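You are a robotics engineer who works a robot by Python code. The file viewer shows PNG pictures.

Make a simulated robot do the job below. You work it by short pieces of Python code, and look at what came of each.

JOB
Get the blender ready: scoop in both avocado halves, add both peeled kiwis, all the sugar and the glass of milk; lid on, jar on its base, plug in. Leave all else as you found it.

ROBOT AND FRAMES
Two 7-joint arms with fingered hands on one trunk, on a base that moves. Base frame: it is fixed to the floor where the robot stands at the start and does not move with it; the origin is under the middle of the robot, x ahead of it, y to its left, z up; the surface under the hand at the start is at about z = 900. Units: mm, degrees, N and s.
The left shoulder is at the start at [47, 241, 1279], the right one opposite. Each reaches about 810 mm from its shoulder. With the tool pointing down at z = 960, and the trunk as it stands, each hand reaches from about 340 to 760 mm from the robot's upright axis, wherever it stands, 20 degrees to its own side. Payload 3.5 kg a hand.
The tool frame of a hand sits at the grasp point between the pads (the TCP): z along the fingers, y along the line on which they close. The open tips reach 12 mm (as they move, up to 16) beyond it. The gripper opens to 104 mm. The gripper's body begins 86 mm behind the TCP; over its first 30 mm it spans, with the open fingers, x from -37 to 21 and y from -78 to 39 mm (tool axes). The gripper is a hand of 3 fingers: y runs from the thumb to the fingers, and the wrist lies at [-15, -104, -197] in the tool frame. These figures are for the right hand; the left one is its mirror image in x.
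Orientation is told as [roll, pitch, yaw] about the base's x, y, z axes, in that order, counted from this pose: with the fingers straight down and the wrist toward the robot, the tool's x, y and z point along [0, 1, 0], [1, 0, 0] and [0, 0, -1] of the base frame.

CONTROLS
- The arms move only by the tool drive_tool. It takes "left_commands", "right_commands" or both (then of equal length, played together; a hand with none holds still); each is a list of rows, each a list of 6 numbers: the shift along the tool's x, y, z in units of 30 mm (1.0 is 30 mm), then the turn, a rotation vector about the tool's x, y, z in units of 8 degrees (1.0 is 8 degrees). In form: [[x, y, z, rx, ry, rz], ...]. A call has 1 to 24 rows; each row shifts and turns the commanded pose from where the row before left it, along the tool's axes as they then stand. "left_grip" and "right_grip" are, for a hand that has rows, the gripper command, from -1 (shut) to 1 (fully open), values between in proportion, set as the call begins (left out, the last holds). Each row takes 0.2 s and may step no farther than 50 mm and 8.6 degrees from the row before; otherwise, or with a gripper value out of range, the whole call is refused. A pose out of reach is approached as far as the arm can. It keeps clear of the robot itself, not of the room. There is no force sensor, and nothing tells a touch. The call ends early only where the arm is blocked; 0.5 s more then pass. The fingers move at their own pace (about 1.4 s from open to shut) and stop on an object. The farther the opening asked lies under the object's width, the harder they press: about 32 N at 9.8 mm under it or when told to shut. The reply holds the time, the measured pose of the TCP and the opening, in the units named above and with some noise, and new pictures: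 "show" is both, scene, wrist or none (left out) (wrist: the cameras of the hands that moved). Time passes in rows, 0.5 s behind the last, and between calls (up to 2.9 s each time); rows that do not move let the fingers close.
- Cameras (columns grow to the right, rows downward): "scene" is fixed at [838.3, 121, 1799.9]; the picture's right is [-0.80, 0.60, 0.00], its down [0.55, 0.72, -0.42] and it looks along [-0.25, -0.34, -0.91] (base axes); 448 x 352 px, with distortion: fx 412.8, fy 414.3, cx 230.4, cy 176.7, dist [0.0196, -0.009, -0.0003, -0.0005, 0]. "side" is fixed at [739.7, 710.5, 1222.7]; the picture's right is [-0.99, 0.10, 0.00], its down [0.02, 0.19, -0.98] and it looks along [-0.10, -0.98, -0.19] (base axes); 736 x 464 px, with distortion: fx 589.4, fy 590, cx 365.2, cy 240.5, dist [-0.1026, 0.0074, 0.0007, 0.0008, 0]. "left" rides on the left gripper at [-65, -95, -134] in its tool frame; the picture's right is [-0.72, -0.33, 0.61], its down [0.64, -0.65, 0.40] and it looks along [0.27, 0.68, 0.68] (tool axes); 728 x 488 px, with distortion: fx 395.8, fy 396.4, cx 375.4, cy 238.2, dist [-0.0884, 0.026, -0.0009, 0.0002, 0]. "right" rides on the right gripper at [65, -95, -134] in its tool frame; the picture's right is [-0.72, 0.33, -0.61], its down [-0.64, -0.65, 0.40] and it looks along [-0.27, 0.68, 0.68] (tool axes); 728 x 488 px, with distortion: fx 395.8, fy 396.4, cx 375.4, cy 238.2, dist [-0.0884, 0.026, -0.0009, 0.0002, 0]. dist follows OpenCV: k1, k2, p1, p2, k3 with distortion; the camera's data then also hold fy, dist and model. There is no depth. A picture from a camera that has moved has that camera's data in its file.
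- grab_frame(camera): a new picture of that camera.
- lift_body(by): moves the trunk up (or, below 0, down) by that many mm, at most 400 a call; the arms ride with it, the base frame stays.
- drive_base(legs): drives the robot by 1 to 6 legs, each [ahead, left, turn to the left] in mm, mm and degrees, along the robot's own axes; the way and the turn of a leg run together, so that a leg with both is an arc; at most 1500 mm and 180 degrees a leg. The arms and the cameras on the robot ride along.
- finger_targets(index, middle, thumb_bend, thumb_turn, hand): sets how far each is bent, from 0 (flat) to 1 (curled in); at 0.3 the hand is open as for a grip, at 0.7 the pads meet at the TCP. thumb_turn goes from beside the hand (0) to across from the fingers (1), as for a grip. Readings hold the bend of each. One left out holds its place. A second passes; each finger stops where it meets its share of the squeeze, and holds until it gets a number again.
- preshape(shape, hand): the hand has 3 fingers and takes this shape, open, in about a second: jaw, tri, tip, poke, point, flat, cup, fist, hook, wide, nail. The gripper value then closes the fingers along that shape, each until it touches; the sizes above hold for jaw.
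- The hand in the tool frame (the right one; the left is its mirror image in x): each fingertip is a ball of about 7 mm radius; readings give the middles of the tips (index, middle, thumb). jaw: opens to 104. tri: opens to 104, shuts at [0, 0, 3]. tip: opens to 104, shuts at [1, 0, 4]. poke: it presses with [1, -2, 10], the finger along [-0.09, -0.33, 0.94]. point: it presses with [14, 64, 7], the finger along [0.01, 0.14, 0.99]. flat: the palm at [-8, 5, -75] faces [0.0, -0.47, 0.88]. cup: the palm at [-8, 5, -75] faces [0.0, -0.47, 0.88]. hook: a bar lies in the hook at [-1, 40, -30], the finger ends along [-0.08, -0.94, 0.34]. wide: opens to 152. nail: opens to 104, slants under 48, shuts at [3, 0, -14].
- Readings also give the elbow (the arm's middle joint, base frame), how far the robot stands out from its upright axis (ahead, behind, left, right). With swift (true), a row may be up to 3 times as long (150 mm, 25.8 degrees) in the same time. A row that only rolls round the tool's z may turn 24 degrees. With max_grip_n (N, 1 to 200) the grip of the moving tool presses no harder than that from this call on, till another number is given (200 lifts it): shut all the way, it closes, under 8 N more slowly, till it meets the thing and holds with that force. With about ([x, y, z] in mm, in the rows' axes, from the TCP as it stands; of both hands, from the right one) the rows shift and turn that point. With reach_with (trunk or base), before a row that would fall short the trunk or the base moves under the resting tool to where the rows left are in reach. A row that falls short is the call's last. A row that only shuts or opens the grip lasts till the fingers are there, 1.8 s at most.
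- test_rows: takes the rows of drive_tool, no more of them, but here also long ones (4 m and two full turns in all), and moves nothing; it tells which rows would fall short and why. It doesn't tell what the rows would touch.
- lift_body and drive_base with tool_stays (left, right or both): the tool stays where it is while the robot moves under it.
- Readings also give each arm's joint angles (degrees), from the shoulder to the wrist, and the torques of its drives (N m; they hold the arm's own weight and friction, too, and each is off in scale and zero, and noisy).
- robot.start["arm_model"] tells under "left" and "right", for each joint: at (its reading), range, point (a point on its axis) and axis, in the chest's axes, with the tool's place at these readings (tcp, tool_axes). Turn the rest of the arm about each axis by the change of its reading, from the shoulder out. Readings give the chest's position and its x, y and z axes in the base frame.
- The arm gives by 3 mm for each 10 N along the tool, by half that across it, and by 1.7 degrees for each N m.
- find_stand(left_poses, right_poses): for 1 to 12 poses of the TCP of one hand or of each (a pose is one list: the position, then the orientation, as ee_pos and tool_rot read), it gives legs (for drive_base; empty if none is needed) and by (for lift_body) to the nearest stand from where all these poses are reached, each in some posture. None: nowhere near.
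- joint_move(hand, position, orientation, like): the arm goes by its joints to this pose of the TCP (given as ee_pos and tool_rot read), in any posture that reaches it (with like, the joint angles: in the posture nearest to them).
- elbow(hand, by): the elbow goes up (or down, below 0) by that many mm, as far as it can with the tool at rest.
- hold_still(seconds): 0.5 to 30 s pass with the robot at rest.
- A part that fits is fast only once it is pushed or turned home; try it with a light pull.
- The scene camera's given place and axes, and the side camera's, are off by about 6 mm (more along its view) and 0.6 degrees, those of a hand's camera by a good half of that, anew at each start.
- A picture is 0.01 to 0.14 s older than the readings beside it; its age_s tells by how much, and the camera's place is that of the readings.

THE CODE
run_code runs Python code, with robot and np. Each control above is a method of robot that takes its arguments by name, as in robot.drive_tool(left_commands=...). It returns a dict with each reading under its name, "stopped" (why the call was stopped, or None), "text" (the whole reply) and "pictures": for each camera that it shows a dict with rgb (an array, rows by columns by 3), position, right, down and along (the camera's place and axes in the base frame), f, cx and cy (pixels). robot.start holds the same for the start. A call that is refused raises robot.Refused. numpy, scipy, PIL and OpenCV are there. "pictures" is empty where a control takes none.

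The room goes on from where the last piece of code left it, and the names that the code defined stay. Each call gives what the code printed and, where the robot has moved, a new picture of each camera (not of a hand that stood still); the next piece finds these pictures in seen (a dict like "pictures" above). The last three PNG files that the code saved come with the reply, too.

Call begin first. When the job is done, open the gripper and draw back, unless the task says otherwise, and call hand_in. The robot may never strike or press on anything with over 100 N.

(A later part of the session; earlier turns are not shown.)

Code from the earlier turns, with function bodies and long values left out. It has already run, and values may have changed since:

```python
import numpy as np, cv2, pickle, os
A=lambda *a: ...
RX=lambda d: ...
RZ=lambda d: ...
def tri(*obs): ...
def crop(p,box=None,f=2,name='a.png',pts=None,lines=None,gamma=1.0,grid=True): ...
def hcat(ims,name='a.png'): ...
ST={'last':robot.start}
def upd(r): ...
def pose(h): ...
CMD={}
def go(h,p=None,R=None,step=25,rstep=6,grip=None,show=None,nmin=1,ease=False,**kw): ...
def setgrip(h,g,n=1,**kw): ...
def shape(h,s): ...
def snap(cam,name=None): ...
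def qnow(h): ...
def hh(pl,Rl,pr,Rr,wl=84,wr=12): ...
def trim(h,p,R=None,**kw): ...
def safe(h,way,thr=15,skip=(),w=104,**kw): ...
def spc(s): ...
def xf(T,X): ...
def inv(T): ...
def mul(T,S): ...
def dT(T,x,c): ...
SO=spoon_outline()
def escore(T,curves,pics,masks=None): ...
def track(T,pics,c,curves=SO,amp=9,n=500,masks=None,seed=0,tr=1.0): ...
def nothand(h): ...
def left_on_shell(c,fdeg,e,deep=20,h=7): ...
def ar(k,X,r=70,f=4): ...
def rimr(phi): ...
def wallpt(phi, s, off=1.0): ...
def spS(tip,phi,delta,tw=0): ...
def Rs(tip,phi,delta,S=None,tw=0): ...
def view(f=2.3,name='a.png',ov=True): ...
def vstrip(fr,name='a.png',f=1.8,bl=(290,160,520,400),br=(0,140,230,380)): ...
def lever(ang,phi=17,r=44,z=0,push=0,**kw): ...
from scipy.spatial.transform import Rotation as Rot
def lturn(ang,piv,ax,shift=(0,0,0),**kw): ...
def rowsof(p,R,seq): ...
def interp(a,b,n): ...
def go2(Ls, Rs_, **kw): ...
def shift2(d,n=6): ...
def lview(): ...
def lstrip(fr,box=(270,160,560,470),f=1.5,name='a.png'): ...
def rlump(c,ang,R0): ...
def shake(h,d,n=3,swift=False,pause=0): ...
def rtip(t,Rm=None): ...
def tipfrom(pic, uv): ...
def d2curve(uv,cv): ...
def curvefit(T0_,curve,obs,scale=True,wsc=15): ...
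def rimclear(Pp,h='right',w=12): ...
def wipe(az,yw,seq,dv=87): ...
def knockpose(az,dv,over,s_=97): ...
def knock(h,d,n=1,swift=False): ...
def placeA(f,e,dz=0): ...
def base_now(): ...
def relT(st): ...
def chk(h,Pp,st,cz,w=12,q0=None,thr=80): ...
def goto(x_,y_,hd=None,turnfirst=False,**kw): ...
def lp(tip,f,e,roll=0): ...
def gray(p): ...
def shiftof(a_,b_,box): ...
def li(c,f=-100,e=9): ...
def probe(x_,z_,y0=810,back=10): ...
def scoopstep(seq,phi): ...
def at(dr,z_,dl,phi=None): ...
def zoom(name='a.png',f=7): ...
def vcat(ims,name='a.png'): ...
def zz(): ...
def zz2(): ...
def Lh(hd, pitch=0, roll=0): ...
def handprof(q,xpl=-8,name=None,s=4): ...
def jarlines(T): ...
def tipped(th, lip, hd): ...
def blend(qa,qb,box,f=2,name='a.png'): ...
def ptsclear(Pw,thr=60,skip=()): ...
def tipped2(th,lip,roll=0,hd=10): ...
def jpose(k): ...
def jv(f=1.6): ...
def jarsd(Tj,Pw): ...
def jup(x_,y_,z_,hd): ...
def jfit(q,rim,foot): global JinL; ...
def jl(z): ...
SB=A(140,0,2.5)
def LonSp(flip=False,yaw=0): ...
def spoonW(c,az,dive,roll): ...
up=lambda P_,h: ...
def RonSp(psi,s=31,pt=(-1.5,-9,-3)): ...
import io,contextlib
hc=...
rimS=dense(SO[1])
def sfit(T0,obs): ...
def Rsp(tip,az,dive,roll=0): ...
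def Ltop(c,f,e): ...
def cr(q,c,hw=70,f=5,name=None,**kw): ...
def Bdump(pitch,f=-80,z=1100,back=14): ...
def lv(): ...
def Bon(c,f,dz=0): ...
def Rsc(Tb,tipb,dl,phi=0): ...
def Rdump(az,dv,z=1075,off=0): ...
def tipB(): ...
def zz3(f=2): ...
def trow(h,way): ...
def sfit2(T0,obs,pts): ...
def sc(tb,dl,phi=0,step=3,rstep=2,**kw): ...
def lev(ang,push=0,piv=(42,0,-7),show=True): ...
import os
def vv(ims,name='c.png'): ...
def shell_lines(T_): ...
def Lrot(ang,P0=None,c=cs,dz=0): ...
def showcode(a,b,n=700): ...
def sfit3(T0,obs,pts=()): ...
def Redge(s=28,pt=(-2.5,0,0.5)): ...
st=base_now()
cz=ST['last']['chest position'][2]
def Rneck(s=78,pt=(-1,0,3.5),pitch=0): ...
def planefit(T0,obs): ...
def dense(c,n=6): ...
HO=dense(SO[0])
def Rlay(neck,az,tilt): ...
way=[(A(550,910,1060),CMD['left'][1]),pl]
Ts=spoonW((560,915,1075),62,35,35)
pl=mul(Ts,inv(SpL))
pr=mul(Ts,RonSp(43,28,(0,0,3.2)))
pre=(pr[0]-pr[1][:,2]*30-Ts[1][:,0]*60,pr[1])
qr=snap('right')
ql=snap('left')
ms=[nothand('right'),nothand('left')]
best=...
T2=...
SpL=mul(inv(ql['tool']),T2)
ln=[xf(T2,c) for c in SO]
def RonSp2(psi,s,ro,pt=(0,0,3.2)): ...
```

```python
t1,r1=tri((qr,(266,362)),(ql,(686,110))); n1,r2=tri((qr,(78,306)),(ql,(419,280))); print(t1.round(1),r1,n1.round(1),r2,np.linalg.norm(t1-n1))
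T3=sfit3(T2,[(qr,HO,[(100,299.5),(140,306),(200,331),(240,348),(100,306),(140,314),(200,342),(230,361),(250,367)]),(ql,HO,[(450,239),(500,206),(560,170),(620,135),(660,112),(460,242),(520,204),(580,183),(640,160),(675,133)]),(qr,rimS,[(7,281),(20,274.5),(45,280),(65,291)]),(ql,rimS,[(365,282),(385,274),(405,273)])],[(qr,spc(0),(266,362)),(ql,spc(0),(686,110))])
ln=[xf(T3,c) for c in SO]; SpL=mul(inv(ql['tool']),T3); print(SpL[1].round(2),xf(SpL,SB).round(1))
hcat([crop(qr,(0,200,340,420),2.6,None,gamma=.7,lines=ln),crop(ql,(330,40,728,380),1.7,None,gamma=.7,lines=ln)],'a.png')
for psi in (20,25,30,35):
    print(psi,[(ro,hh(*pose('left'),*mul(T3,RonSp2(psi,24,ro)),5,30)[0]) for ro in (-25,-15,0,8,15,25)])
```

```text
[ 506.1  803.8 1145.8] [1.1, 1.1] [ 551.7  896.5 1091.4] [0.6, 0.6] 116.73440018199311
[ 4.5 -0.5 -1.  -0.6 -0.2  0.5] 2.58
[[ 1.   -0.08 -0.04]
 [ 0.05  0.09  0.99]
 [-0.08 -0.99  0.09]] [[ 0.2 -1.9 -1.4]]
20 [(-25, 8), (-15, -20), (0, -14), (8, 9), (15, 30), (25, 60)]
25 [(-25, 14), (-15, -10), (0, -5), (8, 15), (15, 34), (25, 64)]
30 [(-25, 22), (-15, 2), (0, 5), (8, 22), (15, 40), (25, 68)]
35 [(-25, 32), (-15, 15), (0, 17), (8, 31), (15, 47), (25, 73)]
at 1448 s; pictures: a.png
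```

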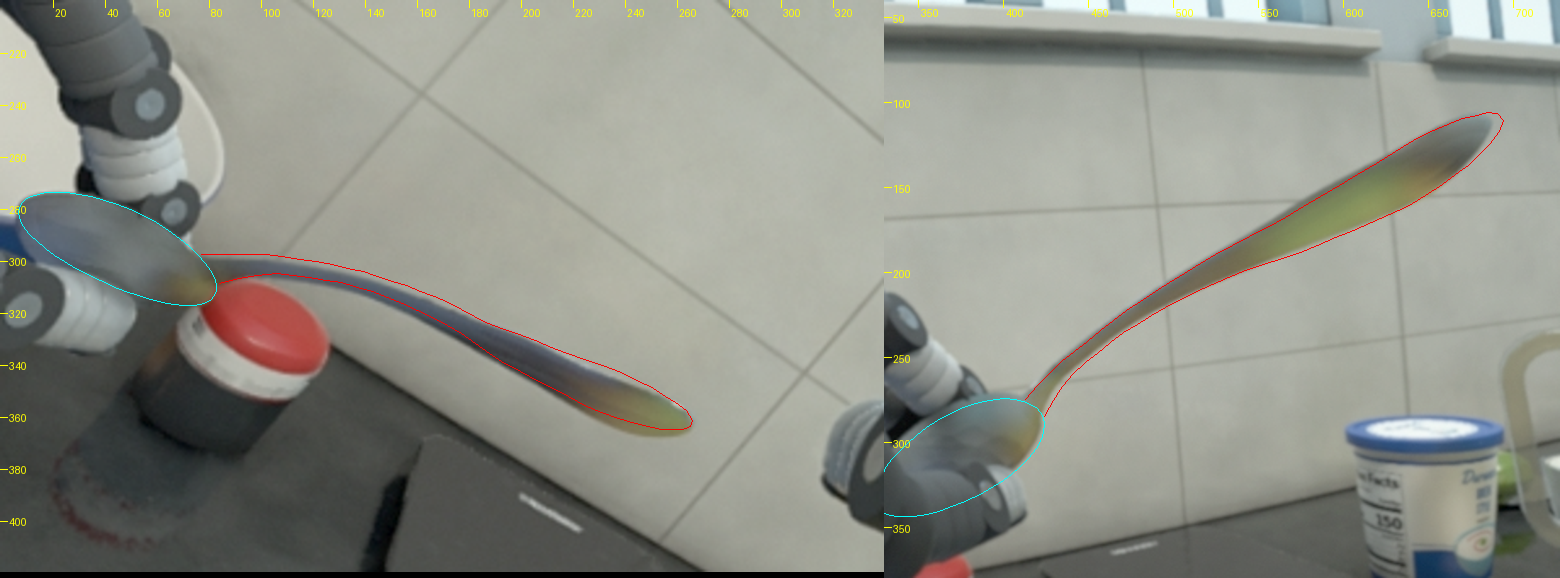

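```python
RS=RonSp2(25,25,8); pr=mul(T3,RS); pre=(pr[0]-pr[1][:,2]*35-T3[1][:,0]*20,pr[1])
print(trow('right',[pre,pr]),chk('right',pr,st,cz,w=30,q0=qnow('right')),min(hh(*pose('left'),p_,R_,5,30)[0] for p_,R_ in interp(CMD['right'],pre,10)+interp(pre,pr,4)))
safe('right',[pre],thr=15,w=36,step=12,rstep=4); go('right',*pr,step=6); trim('right',pr[0])
setgrip('right',20/52-1,1)
qr=snap('right'); ql=snap('left'); T3=mul(ql['tool'],SpL); ln=[xf(T3,c) for c in SO]
print('handle pt in right tool',xf(mul(inv(qr['tool']),T3),spc(25))[0].round(1),ST['last']['right_fingertips'],ST['last']['right_joint torques'])
ftp=xf(qr['tool'],A(ST['last']['right_fingertips']))
hcat([crop(qr,(230,220,460,400),3.6,None,gamma=.6,lines=ln,pts=ftp),crop(ql,(498,50,728,230),3.6,None,gamma=.7,lines=ln,pts=ftp)],'a.png')
```

```text
every row is in reach
right fingertips at the last pose, as now bent (base frame): [[537.0, 828.0, 1150.0], [533.0, 812.0, 1151.0], [496.0, 830.0, 1119.0]] ([58, 6, -73, 110, -26, -112, 69], 0.2, {}) 14
right at [ 484.8  818.2 1174.9] [ -4.4 -39.6 -13.4] w 36.1 err [0.41 1.99 0.96] [-0.1   0.38 -0.35]
right at [ 515.1  824.3 1136.7] [ -4.4 -39.7 -13.3] w 36.1 err [ 2.03  0.04 -0.48] [-0.12  0.28 -0.25]
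right at [ 511.3  825.8 1137.1] [ -4.3 -39.8 -13.3] w 36.1 err [ 0.26  1.58 -0.55] [-0.07  0.16 -0.19]
right at [ 511.4  825.6 1136.8] [ -4.3 -39.7 -13.3] w 20.4 err [ 0.36  1.38 -0.85] [-0.05  0.26 -0.19]
handle pt in right tool [-2.8  1.5  4.2] [[7.6, 15.5, 3.2], [-9.5, 16.2, 2.5], [0.9, -14.8, 2.0]] [10.9, -3.03, 2.94, 3.36, -0.82, 0.39, 0.09]
at 1453 s; pictures: scene, right, side, a.png
```

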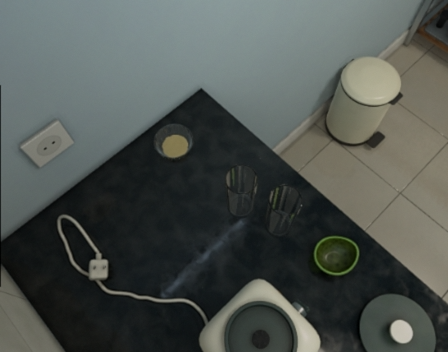

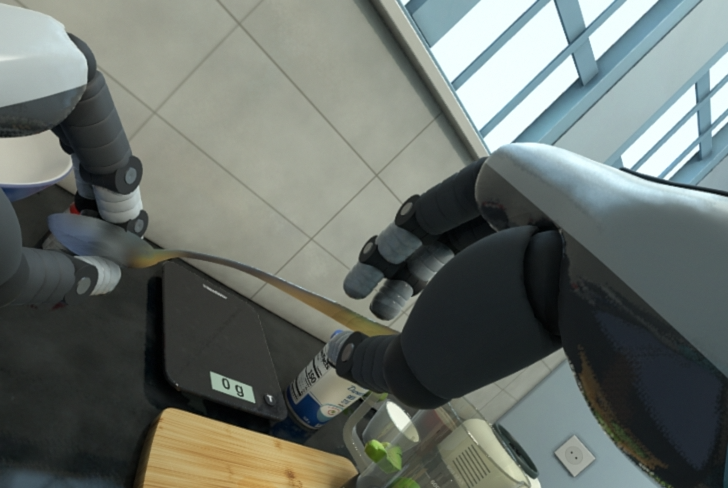

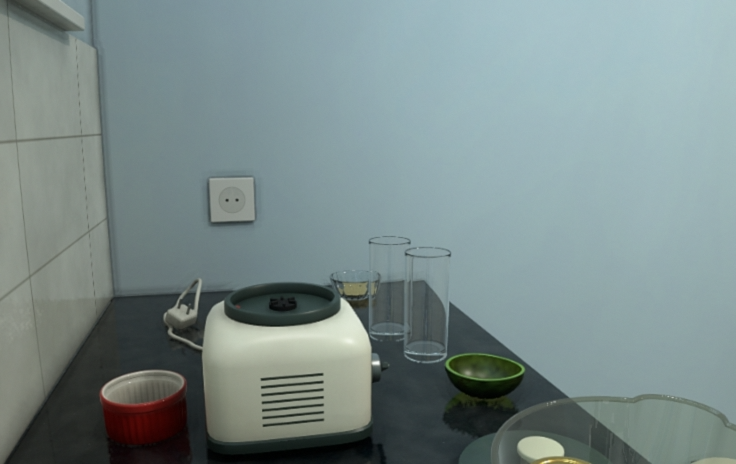

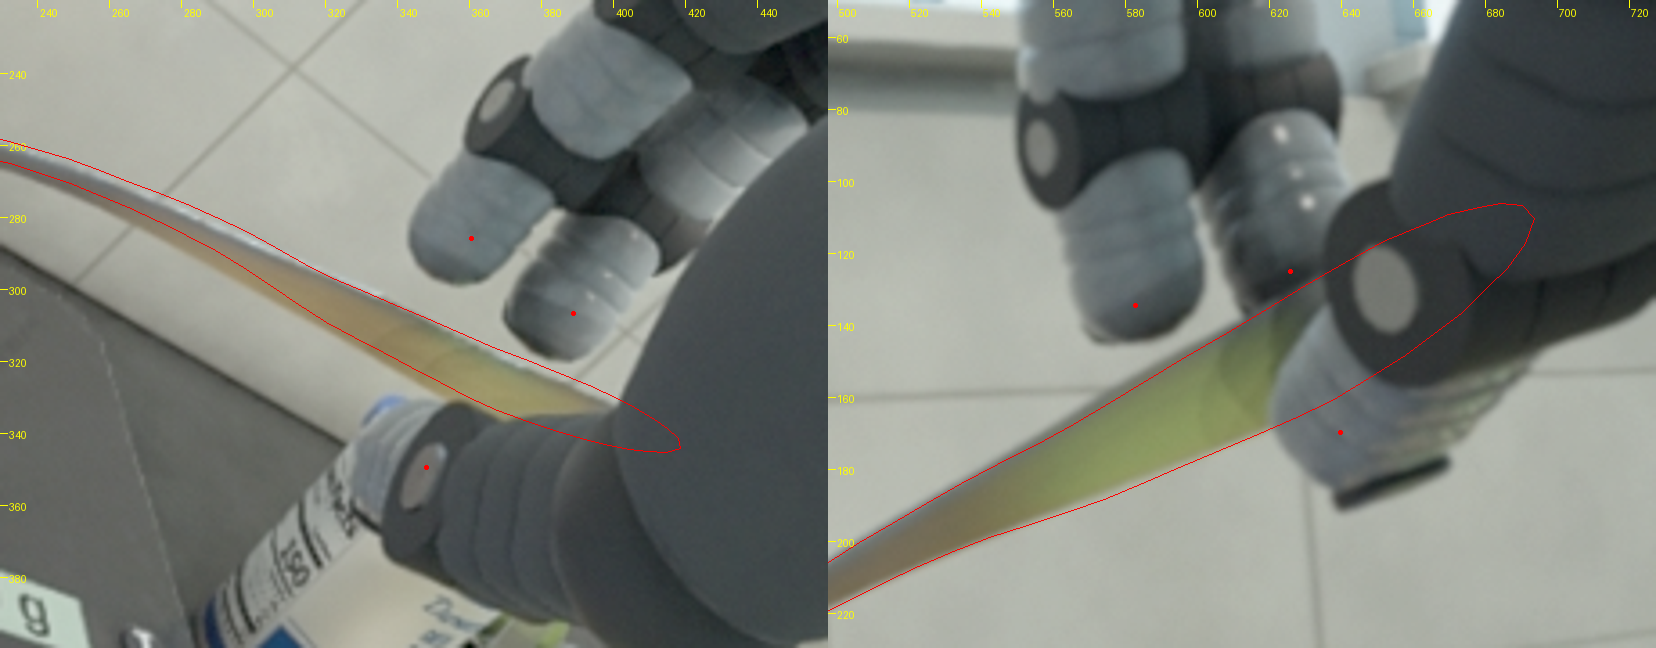

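```python
p,R=CMD['right']; go('right',p+R@A(-1,0,1.5),R,step=2)
setgrip('right',-1,3,max_grip_n=14); r=ST['last']; print(r['right_gripper_width'],r['right_fingertips'],r['left_fingertips'])
qa=snap('right'); qal=snap('left')
setgrip('right',-1,3,max_grip_n=200); r=ST['last']; print(r['right_gripper_width'],r['right_fingertips'],r['left_fingertips'])
qr=snap('right'); ql=snap('left')
vv([hcat([crop(qa,(230,220,460,400),3,None,gamma=.6),crop(qal,(498,50,728,230),3,None,gamma=.7)],'/tmp/x.png'),hcat([crop(qr,(230,220,460,400),3,None,gamma=.6),crop(ql,(498,50,728,230),3,None,gamma=.7)],'/tmp/x.png')],'a.png'); os.remove('/tmp/x.png')
```

```text
right at [ 512.8  824.2 1137.6] [ -4.4 -39.8 -13.3] w 17.6 err [1.12 1.27 1.04] [-0.14  0.18 -0.25]
right at [ 512.8  825.  1137.6] [ -4.3 -39.8 -13.3] w 0.0 err [1.12 2.07 1.04] [-0.07  0.16 -0.19]
0.0 [[7.8, 5.4, 4.4], [-8.5, 5.2, 3.9], [-0.2, -6.5, 2.9]] [[-5.9, 4.4, 3.1], [11.5, 7.2, 3.9], [-1.0, -8.3, 1.6]]
right at [ 512.9  824.9 1137.6] [ -4.3 -39.8 -13.3] w 0.0 err [1.22 1.97 1.04] [-0.07  0.16 -0.19]
0.0 [[8.5, 4.0, 4.4], [-7.5, 4.9, 3.8], [0.1, -6.0, 2.5]] [[-5.9, 4.4, 3.1], [11.5, 7.2, 3.9], [-1.0, -8.3, 1.6]]
at 1456 s; pictures: scene, right, side, a.png
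```

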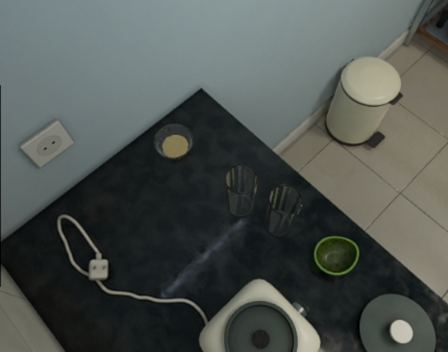

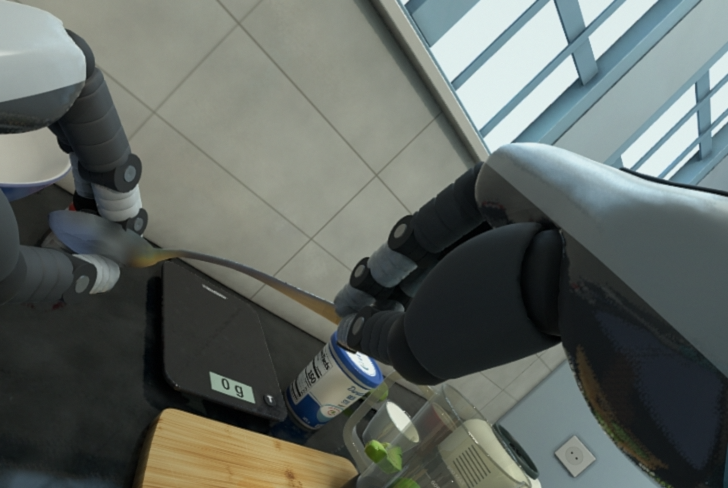

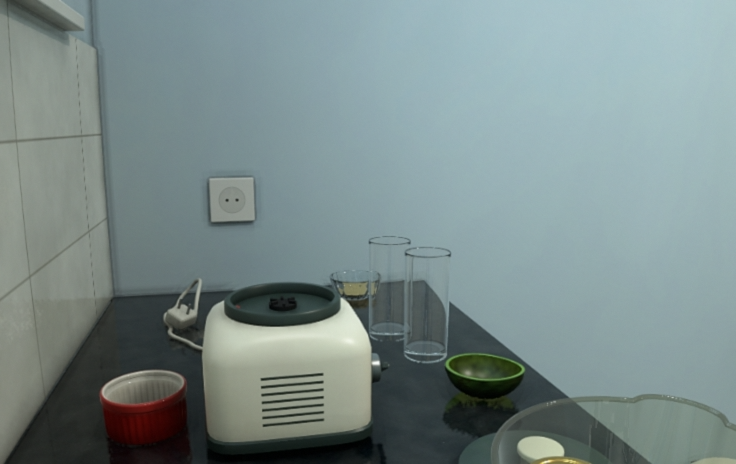

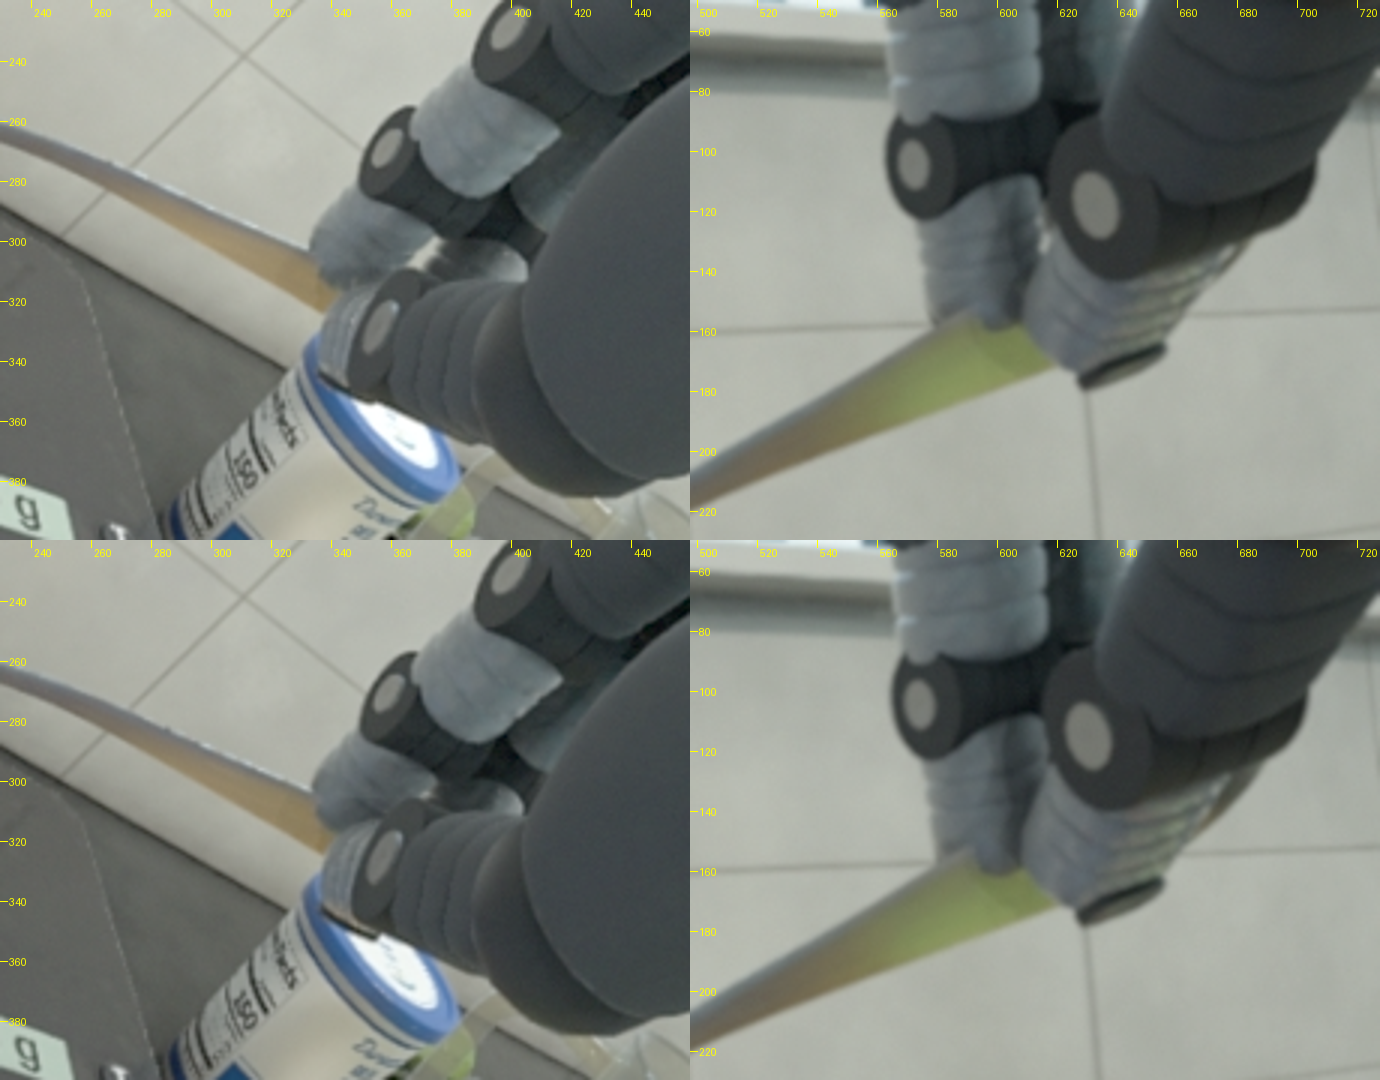

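```python
setgrip('right',16/52-1,2); p,R=CMD['right']; go('right',p+R@A(-1,0,4.5),R,step=2); print(hh(*pose('left'),*pose('right'),5,10))
setgrip('right',-1,3,max_grip_n=14); r=ST['last']; print(r['right_gripper_width'],r['right_fingertips'],r['left_fingertips'])
qa=snap('right'); qal=snap('left')
hcat([crop(qa,(230,220,460,400),3.5,None,gamma=.6),crop(qal,(498,50,728,230),3.5,None,gamma=.7)],'a.png')
```

```text
right at [ 512.7  824.8 1137.7] [ -4.3 -39.7 -13.3] w 16.4 err [1.02 1.87 1.14] [-0.05  0.26 -0.19]
right at [ 515.   822.1 1134.3] [ -4.4 -39.7 -13.4] w 16.4 err [0.87 1.1  1.13] [-0.12  0.28 -0.35]
(12, 'hand12', 'hand12')
right at [ 515.1  822.5 1134.2] [ -4.3 -39.7 -13.2] w 0.3 err [0.97 1.5  1.03] [-0.05  0.26 -0.09]
0.3 [[8.2, 4.9, 3.3], [-8.8, 5.7, 3.4], [0.1, -6.0, 2.0]] [[-6.4, 2.9, 2.3], [10.5, 6.7, 3.3], [0.1, -8.8, 1.3]]
at 1459 s; pictures: scene, right, side, a.png
```

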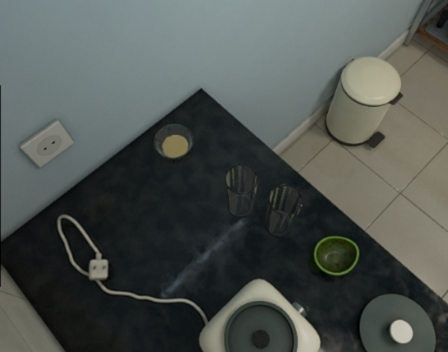

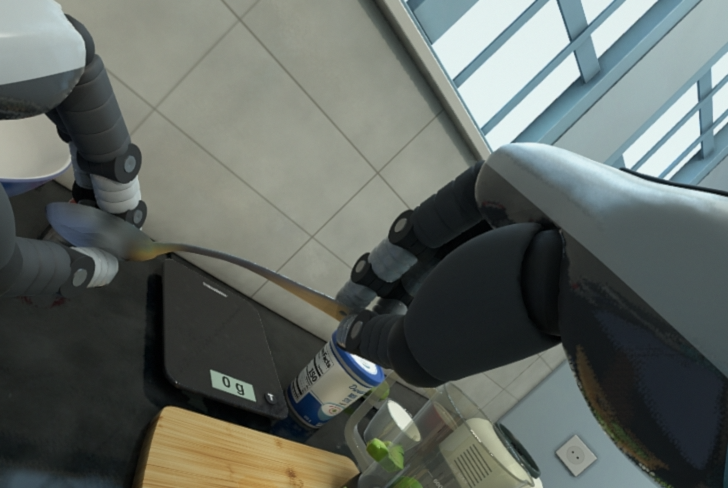

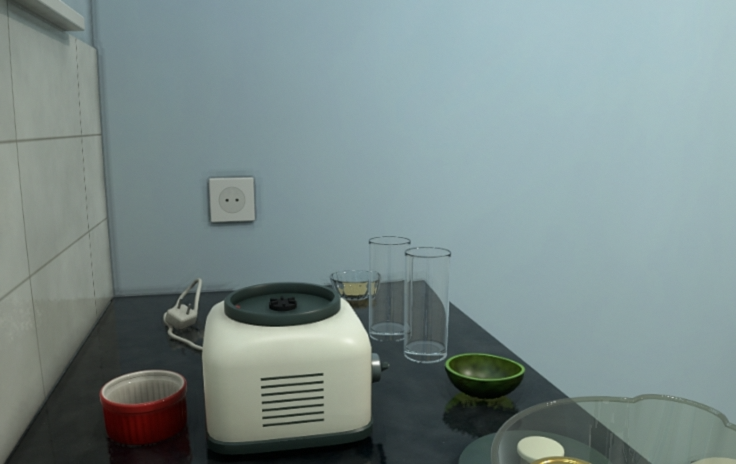

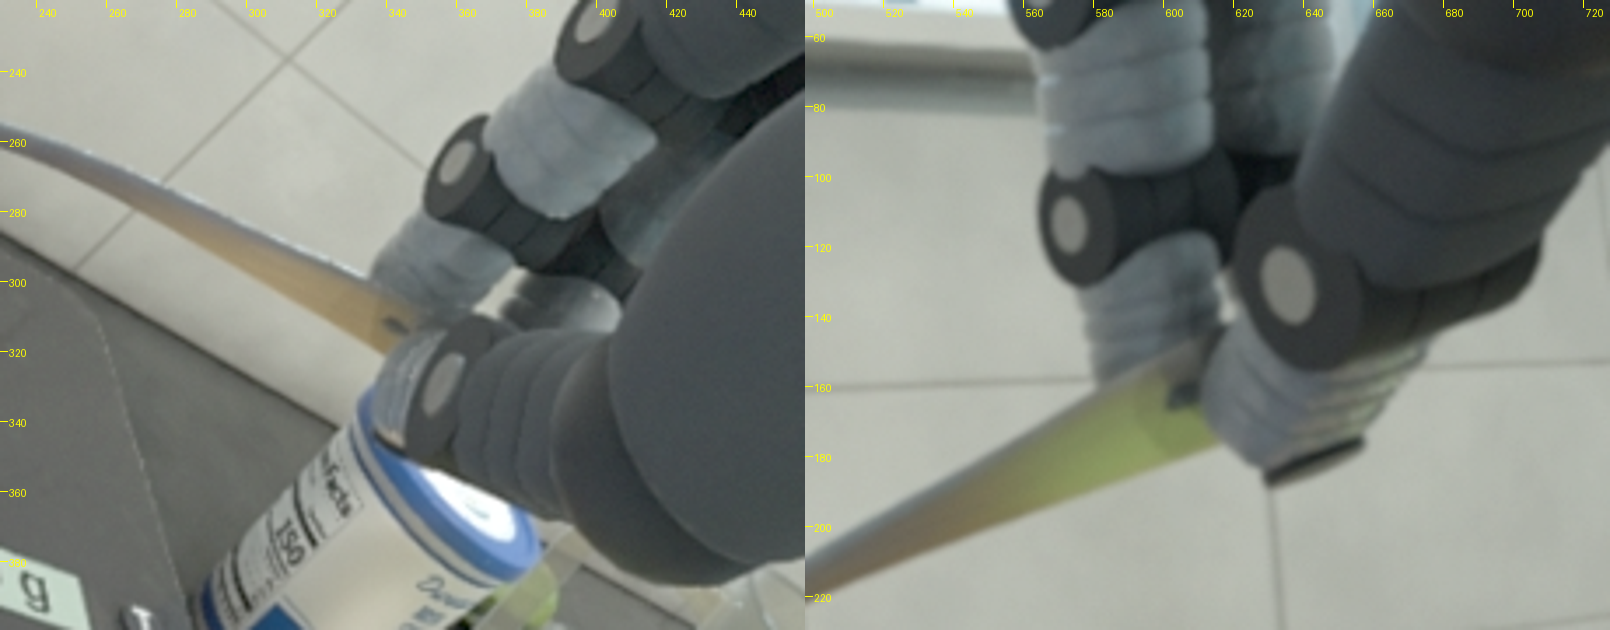

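```python
setgrip('right',-1,3,max_grip_n=200); r=ST['last']; print(r['right_fingertips']); qa=snap('right')
setgrip('left',9/52-1,2); r=ST['last']; print(r['right_fingertips'],r['left_gripper_width'],r['left_fingertips']); qb=snap('right'); ql=snap('left')
vv([hcat([crop(qa,(20,170,420,380),1.9,None,gamma=.7),crop(qb,(20,170,420,380),1.9,None,gamma=.7)],'/tmp/x.png'),crop(ql,(300,80,728,380),2.2,None,gamma=.7)],'a.png'); os.remove('/tmp/x.png')
```

```text
right at [ 515.2  822.4 1134.2] [ -4.4 -39.8 -13.3] w 0.0 err [1.07 1.4  1.03] [-0.14  0.18 -0.25]
[[7.6, 4.8, 2.4], [-9.3, 4.3, 2.6], [0.1, -6.0, 2.0]]
left at [ 560.5  912.7 1076. ] [-50.6 -42.1  11.5] w 8.1 err [ 0.7  -0.18  0.32] [0.05 0.06 0.23]
[[8.3, 5.0, 2.6], [-9.3, 4.3, 2.6], [0.1, -6.0, 2.0]] 8.1 [[-5.5, 5.3, 2.8], [10.2, 8.8, 2.6], [-0.6, -11.5, 2.0]]
at 1461 s; pictures: scene, side, a.png
```

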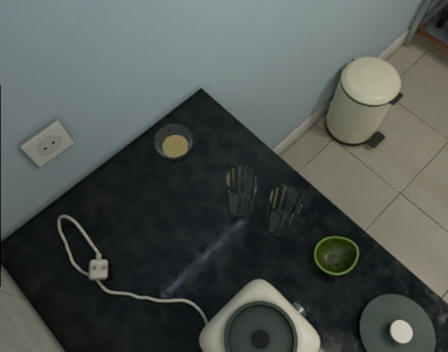

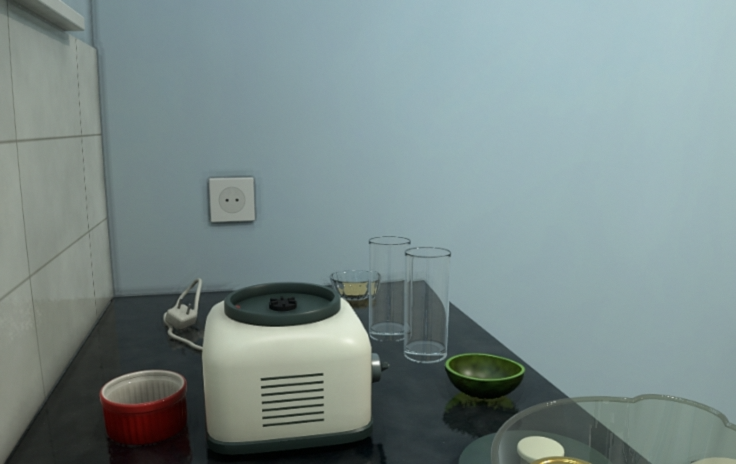

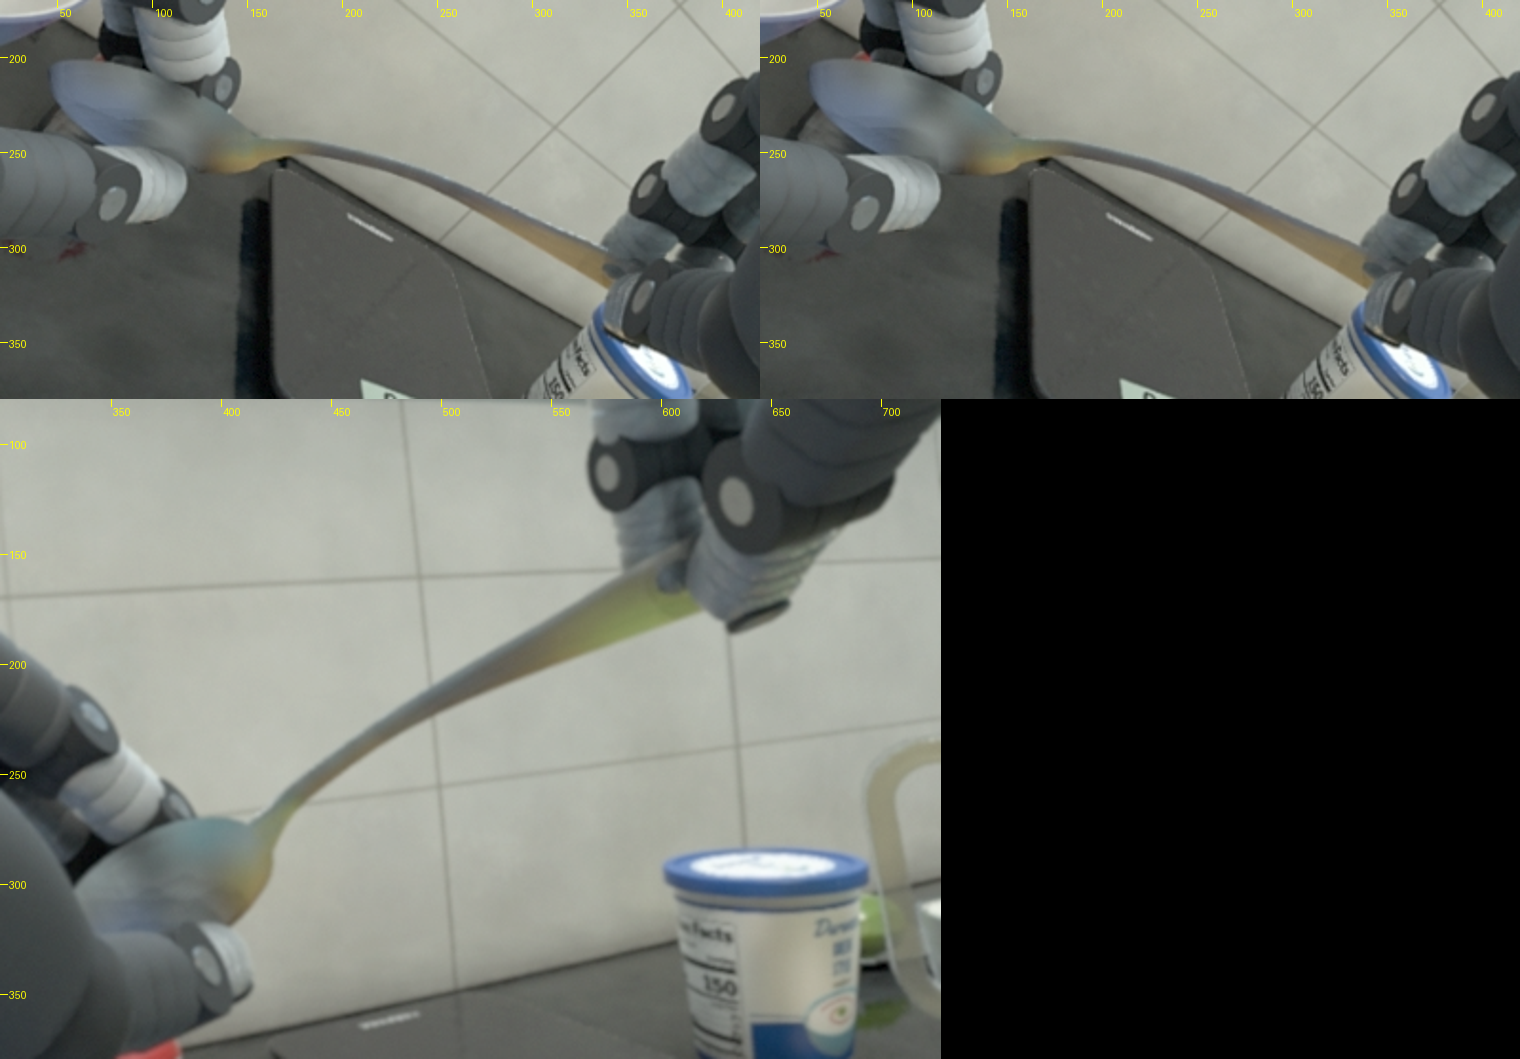

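```python
p,R=CMD['left']; t0=A(ST['last']['right_joint torques']); ims=[]
for dy in (-10,10,0):
    go('left',p+R[:,1]*dy,R,step=4); r=ST['last']; print(dy,(A(r['right_joint torques'])-t0).round(2),r['right_fingertips'],r['left_fingertips']); ims.append(crop(snap('right'),(20,170,420,380),1.4,None,gamma=.7))
hcat(ims,'a.png')
```

```text
left at [ 552.8  910.9 1069. ] [-50.6 -42.1  11.5] w 11.3 err [ 0.27 -0.52  0.03] [0.05 0.06 0.23]
-10 [ 1.31 -0.37 -0.34  0.09 -0.09  0.08  0.09] [[8.4, 3.3, 2.8], [-9.3, 4.3, 2.6], [0.1, -6.0, 2.0]] [[-6.0, 6.3, 2.7], [10.2, 8.8, 2.6], [-0.6, -10.7, 1.1]]
left at [ 568.5  913.8 1082.1] [-50.6 -42.1  11.5] w 9.1 err [ 1.43 -0.53 -0.29] [0.05 0.06 0.23]
10 [-0.47 -0.15 -0.55  0.12  0.16 -0.21 -0.12] [[9.5, 4.9, 3.3], [-9.2, 3.0, 2.6], [1.5, -5.9, 1.8]] [[-6.2, 12.4, 4.3], [11.5, 10.6, 4.5], [0.4, -14.1, 3.3]]
left at [ 559.5  913.2 1077.2] [-50.5 -42.2  11.5] w 8.6 err [-0.3   0.32  1.52] [ 0.14 -0.03  0.3 ]
0 [ 0.57  0.76 -0.21  0.46  0.13  0.01 -0.08] [[9.5, 4.7, 3.9], [-9.9, 4.2, 2.8], [1.5, -5.9, 1.8]] [[-6.2, 12.4, 4.3], [11.5, 10.6, 4.5], [0.1, -10.8, 1.4]]
at 1464 s; pictures: scene, side, a.png
```

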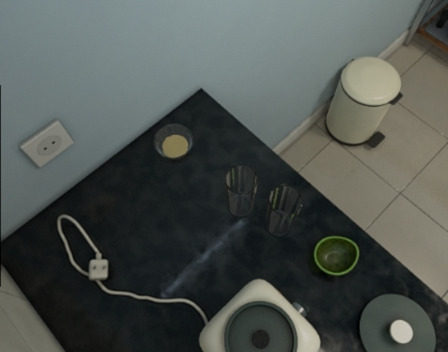

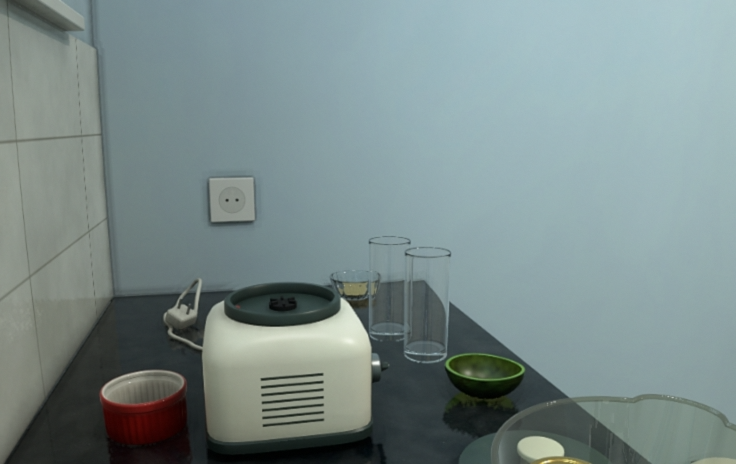

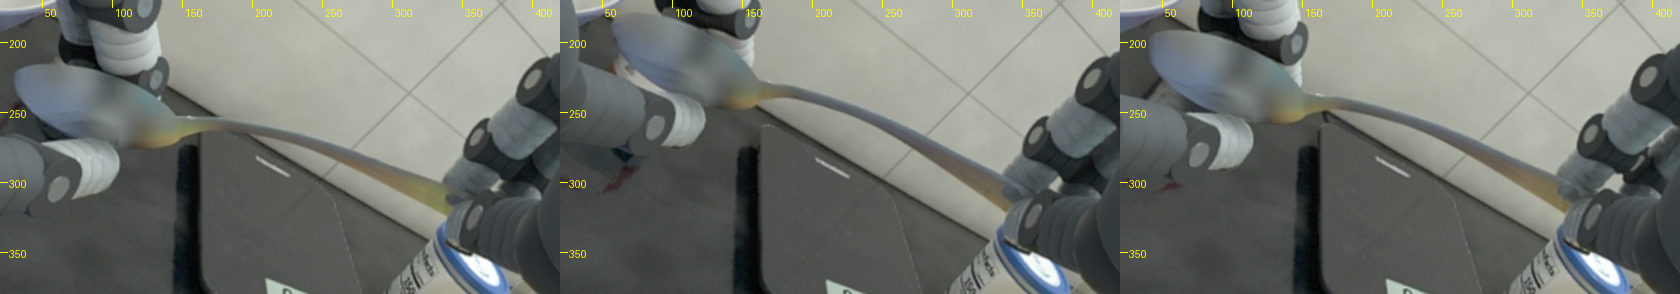

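```python
setgrip('left',22/52-1,1); qa=snap('right'); setgrip('left',44/52-1,1)
p,R=CMD['left']; safe('left',[(p+R@A(30,0,-25)+A(0,0,5),R),(p+R@A(45,0,-55)+A(0,0,20),R)],thr=10,w=44,step=12); print(hh(*pose('left'),*pose('right'),44,5))
qr=snap('right'); ql=snap('left')
T0=mul(qr['tool'],inv(RonSp(25,25,(0,0,3.2))))
with contextlib.redirect_stdout(io.StringIO()):
    T4=track(T0,[qr,ql],spc(25),amp=5,n=400,tr=0.8,masks=ms)
ln=[xf(T4,c) for c in SO]; Tn_=mul(inv(qr['tool']),T4); print(xf(Tn_,A(168,0,7.7)).round(1),xf(Tn_,spc(25)).round(1),Tn_[1].round(2))
hcat([crop(qr,(20,170,420,380),2.4,None,gamma=.7,lines=ln),crop(ql,(400,60,728,380),1.6,None,gamma=.7,lines=ln)],'a.png')
```

```text
left at [ 559.7  913.2 1077.4] [-50.5 -42.2  11.5] w 20.4 err [-0.1   0.32  1.72] [ 0.14 -0.03  0.3 ]
left at [ 559.7  913.2 1077.3] [-50.6 -42.1  11.5] w 41.8 err [-0.1   0.32  1.62] [0.05 0.06 0.23]
left at [ 546.5  981.5 1096.1] [-50.6 -42.1  11.5] w 41.9 err [ 0.68 -1.05  0.39] [0.05 0.06 0.23]
(35, 'hand12', 'hand12')
[[130.4 -33.9  51.8]] [[ 1.  -1.6  0.3]] [[ 0.9   0.39  0.19]
 [-0.25  0.1   0.96]
 [ 0.36 -0.91  0.19]]
at 1468 s; pictures: scene, left, side, a.png
```

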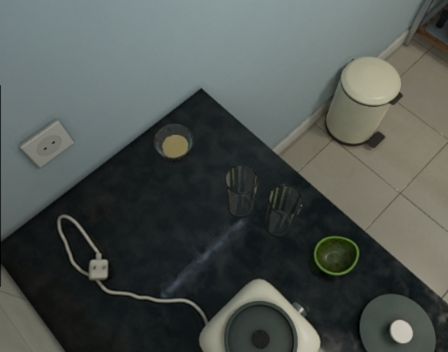

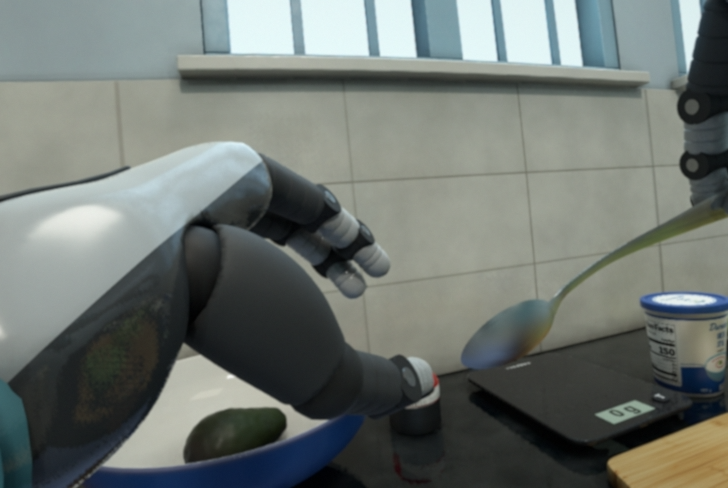

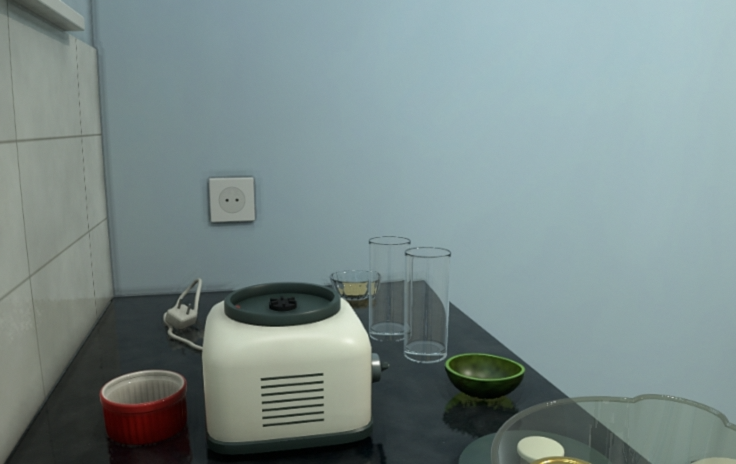

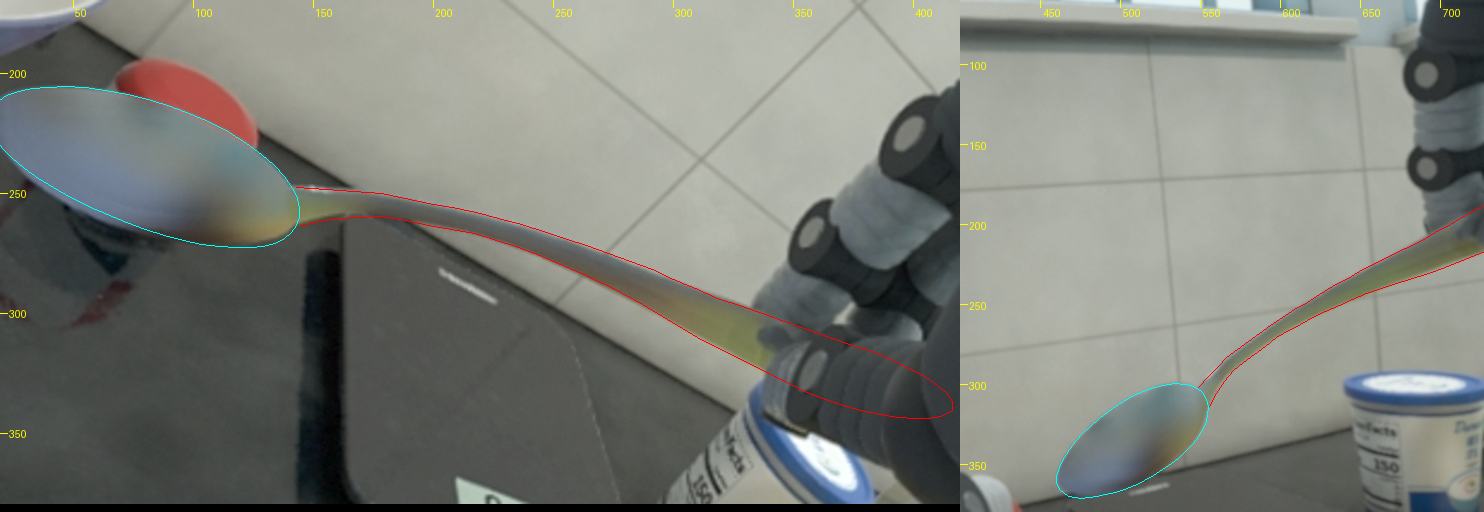

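```python
TinR=Tn_; upd(robot.hold_still(seconds=3)); qb=snap('right'); print(ST['last']['right_fingertips'])
ln=[xf(mul(qb['tool'],TinR),c) for c in SO]
vv([crop(qa,(0,170,420,340),2.4,None,gamma=.7,lines=ln),crop(qb,(0,170,420,340),2.4,None,gamma=.7,lines=ln)],'a.png')
```

```text
[[9.1, 4.3, 2.9], [-7.9, 3.9, 3.3], [1.5, -5.9, 1.8]]
at 1471 s; pictures: scene, side, a.png
```

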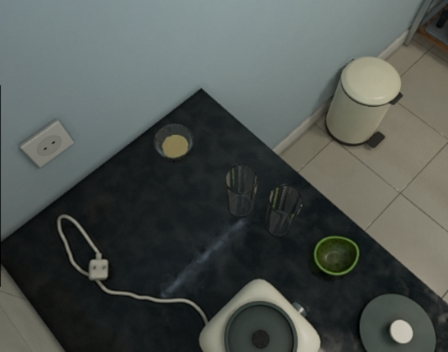

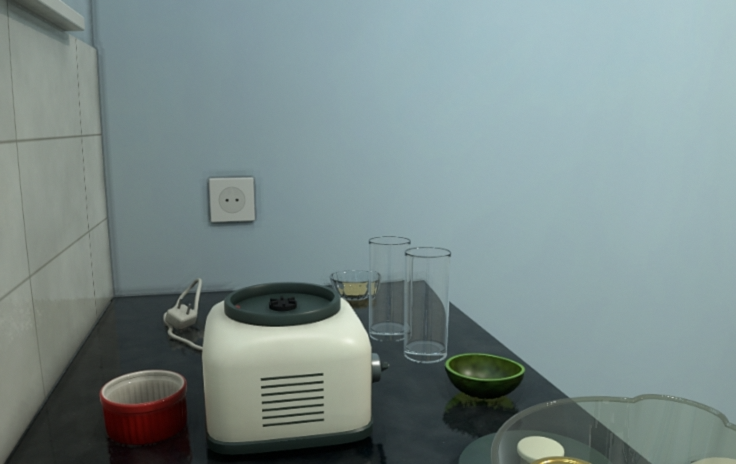

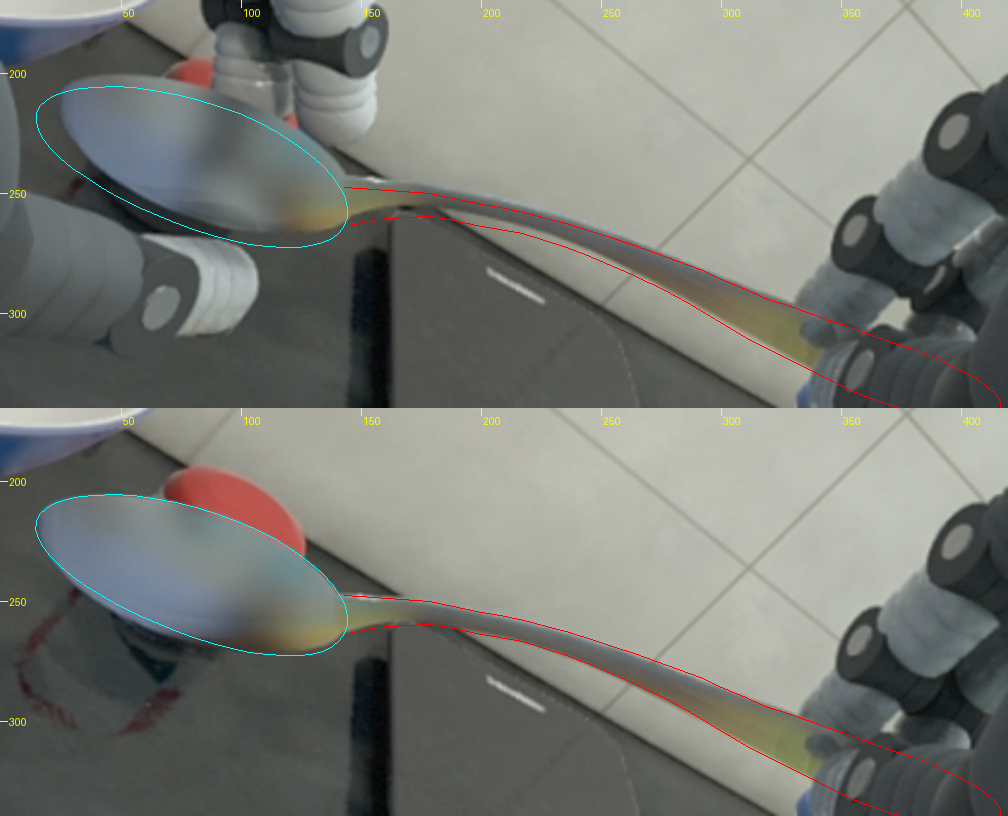

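```python
stS=(-45,705,-10); Tq=(A(512,738,953),RZ(-128)); q_=A(60,15,-70,110,-10,-60,30)
for t,d in (((43,0,-6),102),((35,0,-20),82),((22.6,0,-28),62),((0,0,-32),40),((-15,0,-28),28)):
    P_=Rsc(Tq,t,d); r_=chk('right',P_,stS,1300,w=5,q0=A(q_)); q_=r_[0]; print(d,xf(P_,A(-15,-104,-197))[0].round(),r_)
for c,f in (((495,741,952),-30),((512,738,952),-85)):
    G=left_on_shell(c,f,24,deep=22,h=8); print(f,chk('left',G,stS,1300,w=104,q0=A(40,40,-70,100,130,30,0)),chk('left',(G[0]-G[1][:,2]*90,G[1]),stS,1300,w=104,q0=A(40,40,-70,100,130,30,0)))
Mv=mul(relT(base_now()),inv(relT(stS)))
pk=mul(Mv,Rsp((520,540,1130),45,85)); print(pk[0].round(),trow('right',[pk]))
```

```text
102 [ 296.  727. 1174.] ([68, -3, -88, 91, -8, -76, 8], 0.1, {})
82 [ 257.  677. 1113.] ([59, 8, -91, 101, -33, -73, 29], 0.0, {})
62 [ 233.  647. 1036.] ([49, 14, -94, 98, -61, -73, 55], 0.1, {'counter': (68, 'hand12'), 'kbowl': (74, 'hand11')})
40 [231. 644. 941.] ([42, 9, -96, 78, -85, -83, 88], 0.0, {'counter': (28, 'hand12'), 'kbowl': (57, 'hand8'), 'avoB': (69, 'hand11')})
28 [241. 657. 893.] ([38, 1, -96, 60, -91, -92, 107], 0.0, {'counter': (12, 'hand12'), 'kbowl': (52, 'hand8'), 'avoB': (57, 'hand11')})
-30 ([33, 22, -69, 95, 144, 82, -14], 0.0, {'counter': (26, 'hand8'), 'kbowl': (31, 'hand11'), 'avoB': (-11, 'hand6')}) ([27, 32, -71, 117, 141, 94, -17], 0.0, {'counter': (63, 'hand8'), 'avoB': (29, 'hand8')})
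-85 ([46, 44, -76, 88, 135, 11, -1], 0.0, {'counter': (26, 'hand8'), 'kbowl': (37, 'hand8'), 'avoB': (-9, 'hand10')}) ([39, 58, -66, 97, 131, 3, 4], 0.0, {'counter': (63, 'hand8'), 'avoB': (26, 'hand11')})
[ 577.  773. 1274.] every row is in reach
right fingertips at the last pose, as now bent (base frame): [[581.0, 781.0, 1266.0], [584.0, 774.0, 1281.0], [577.0, 770.0, 1270.0]]
at 1471 s; pictures: scene, side
```

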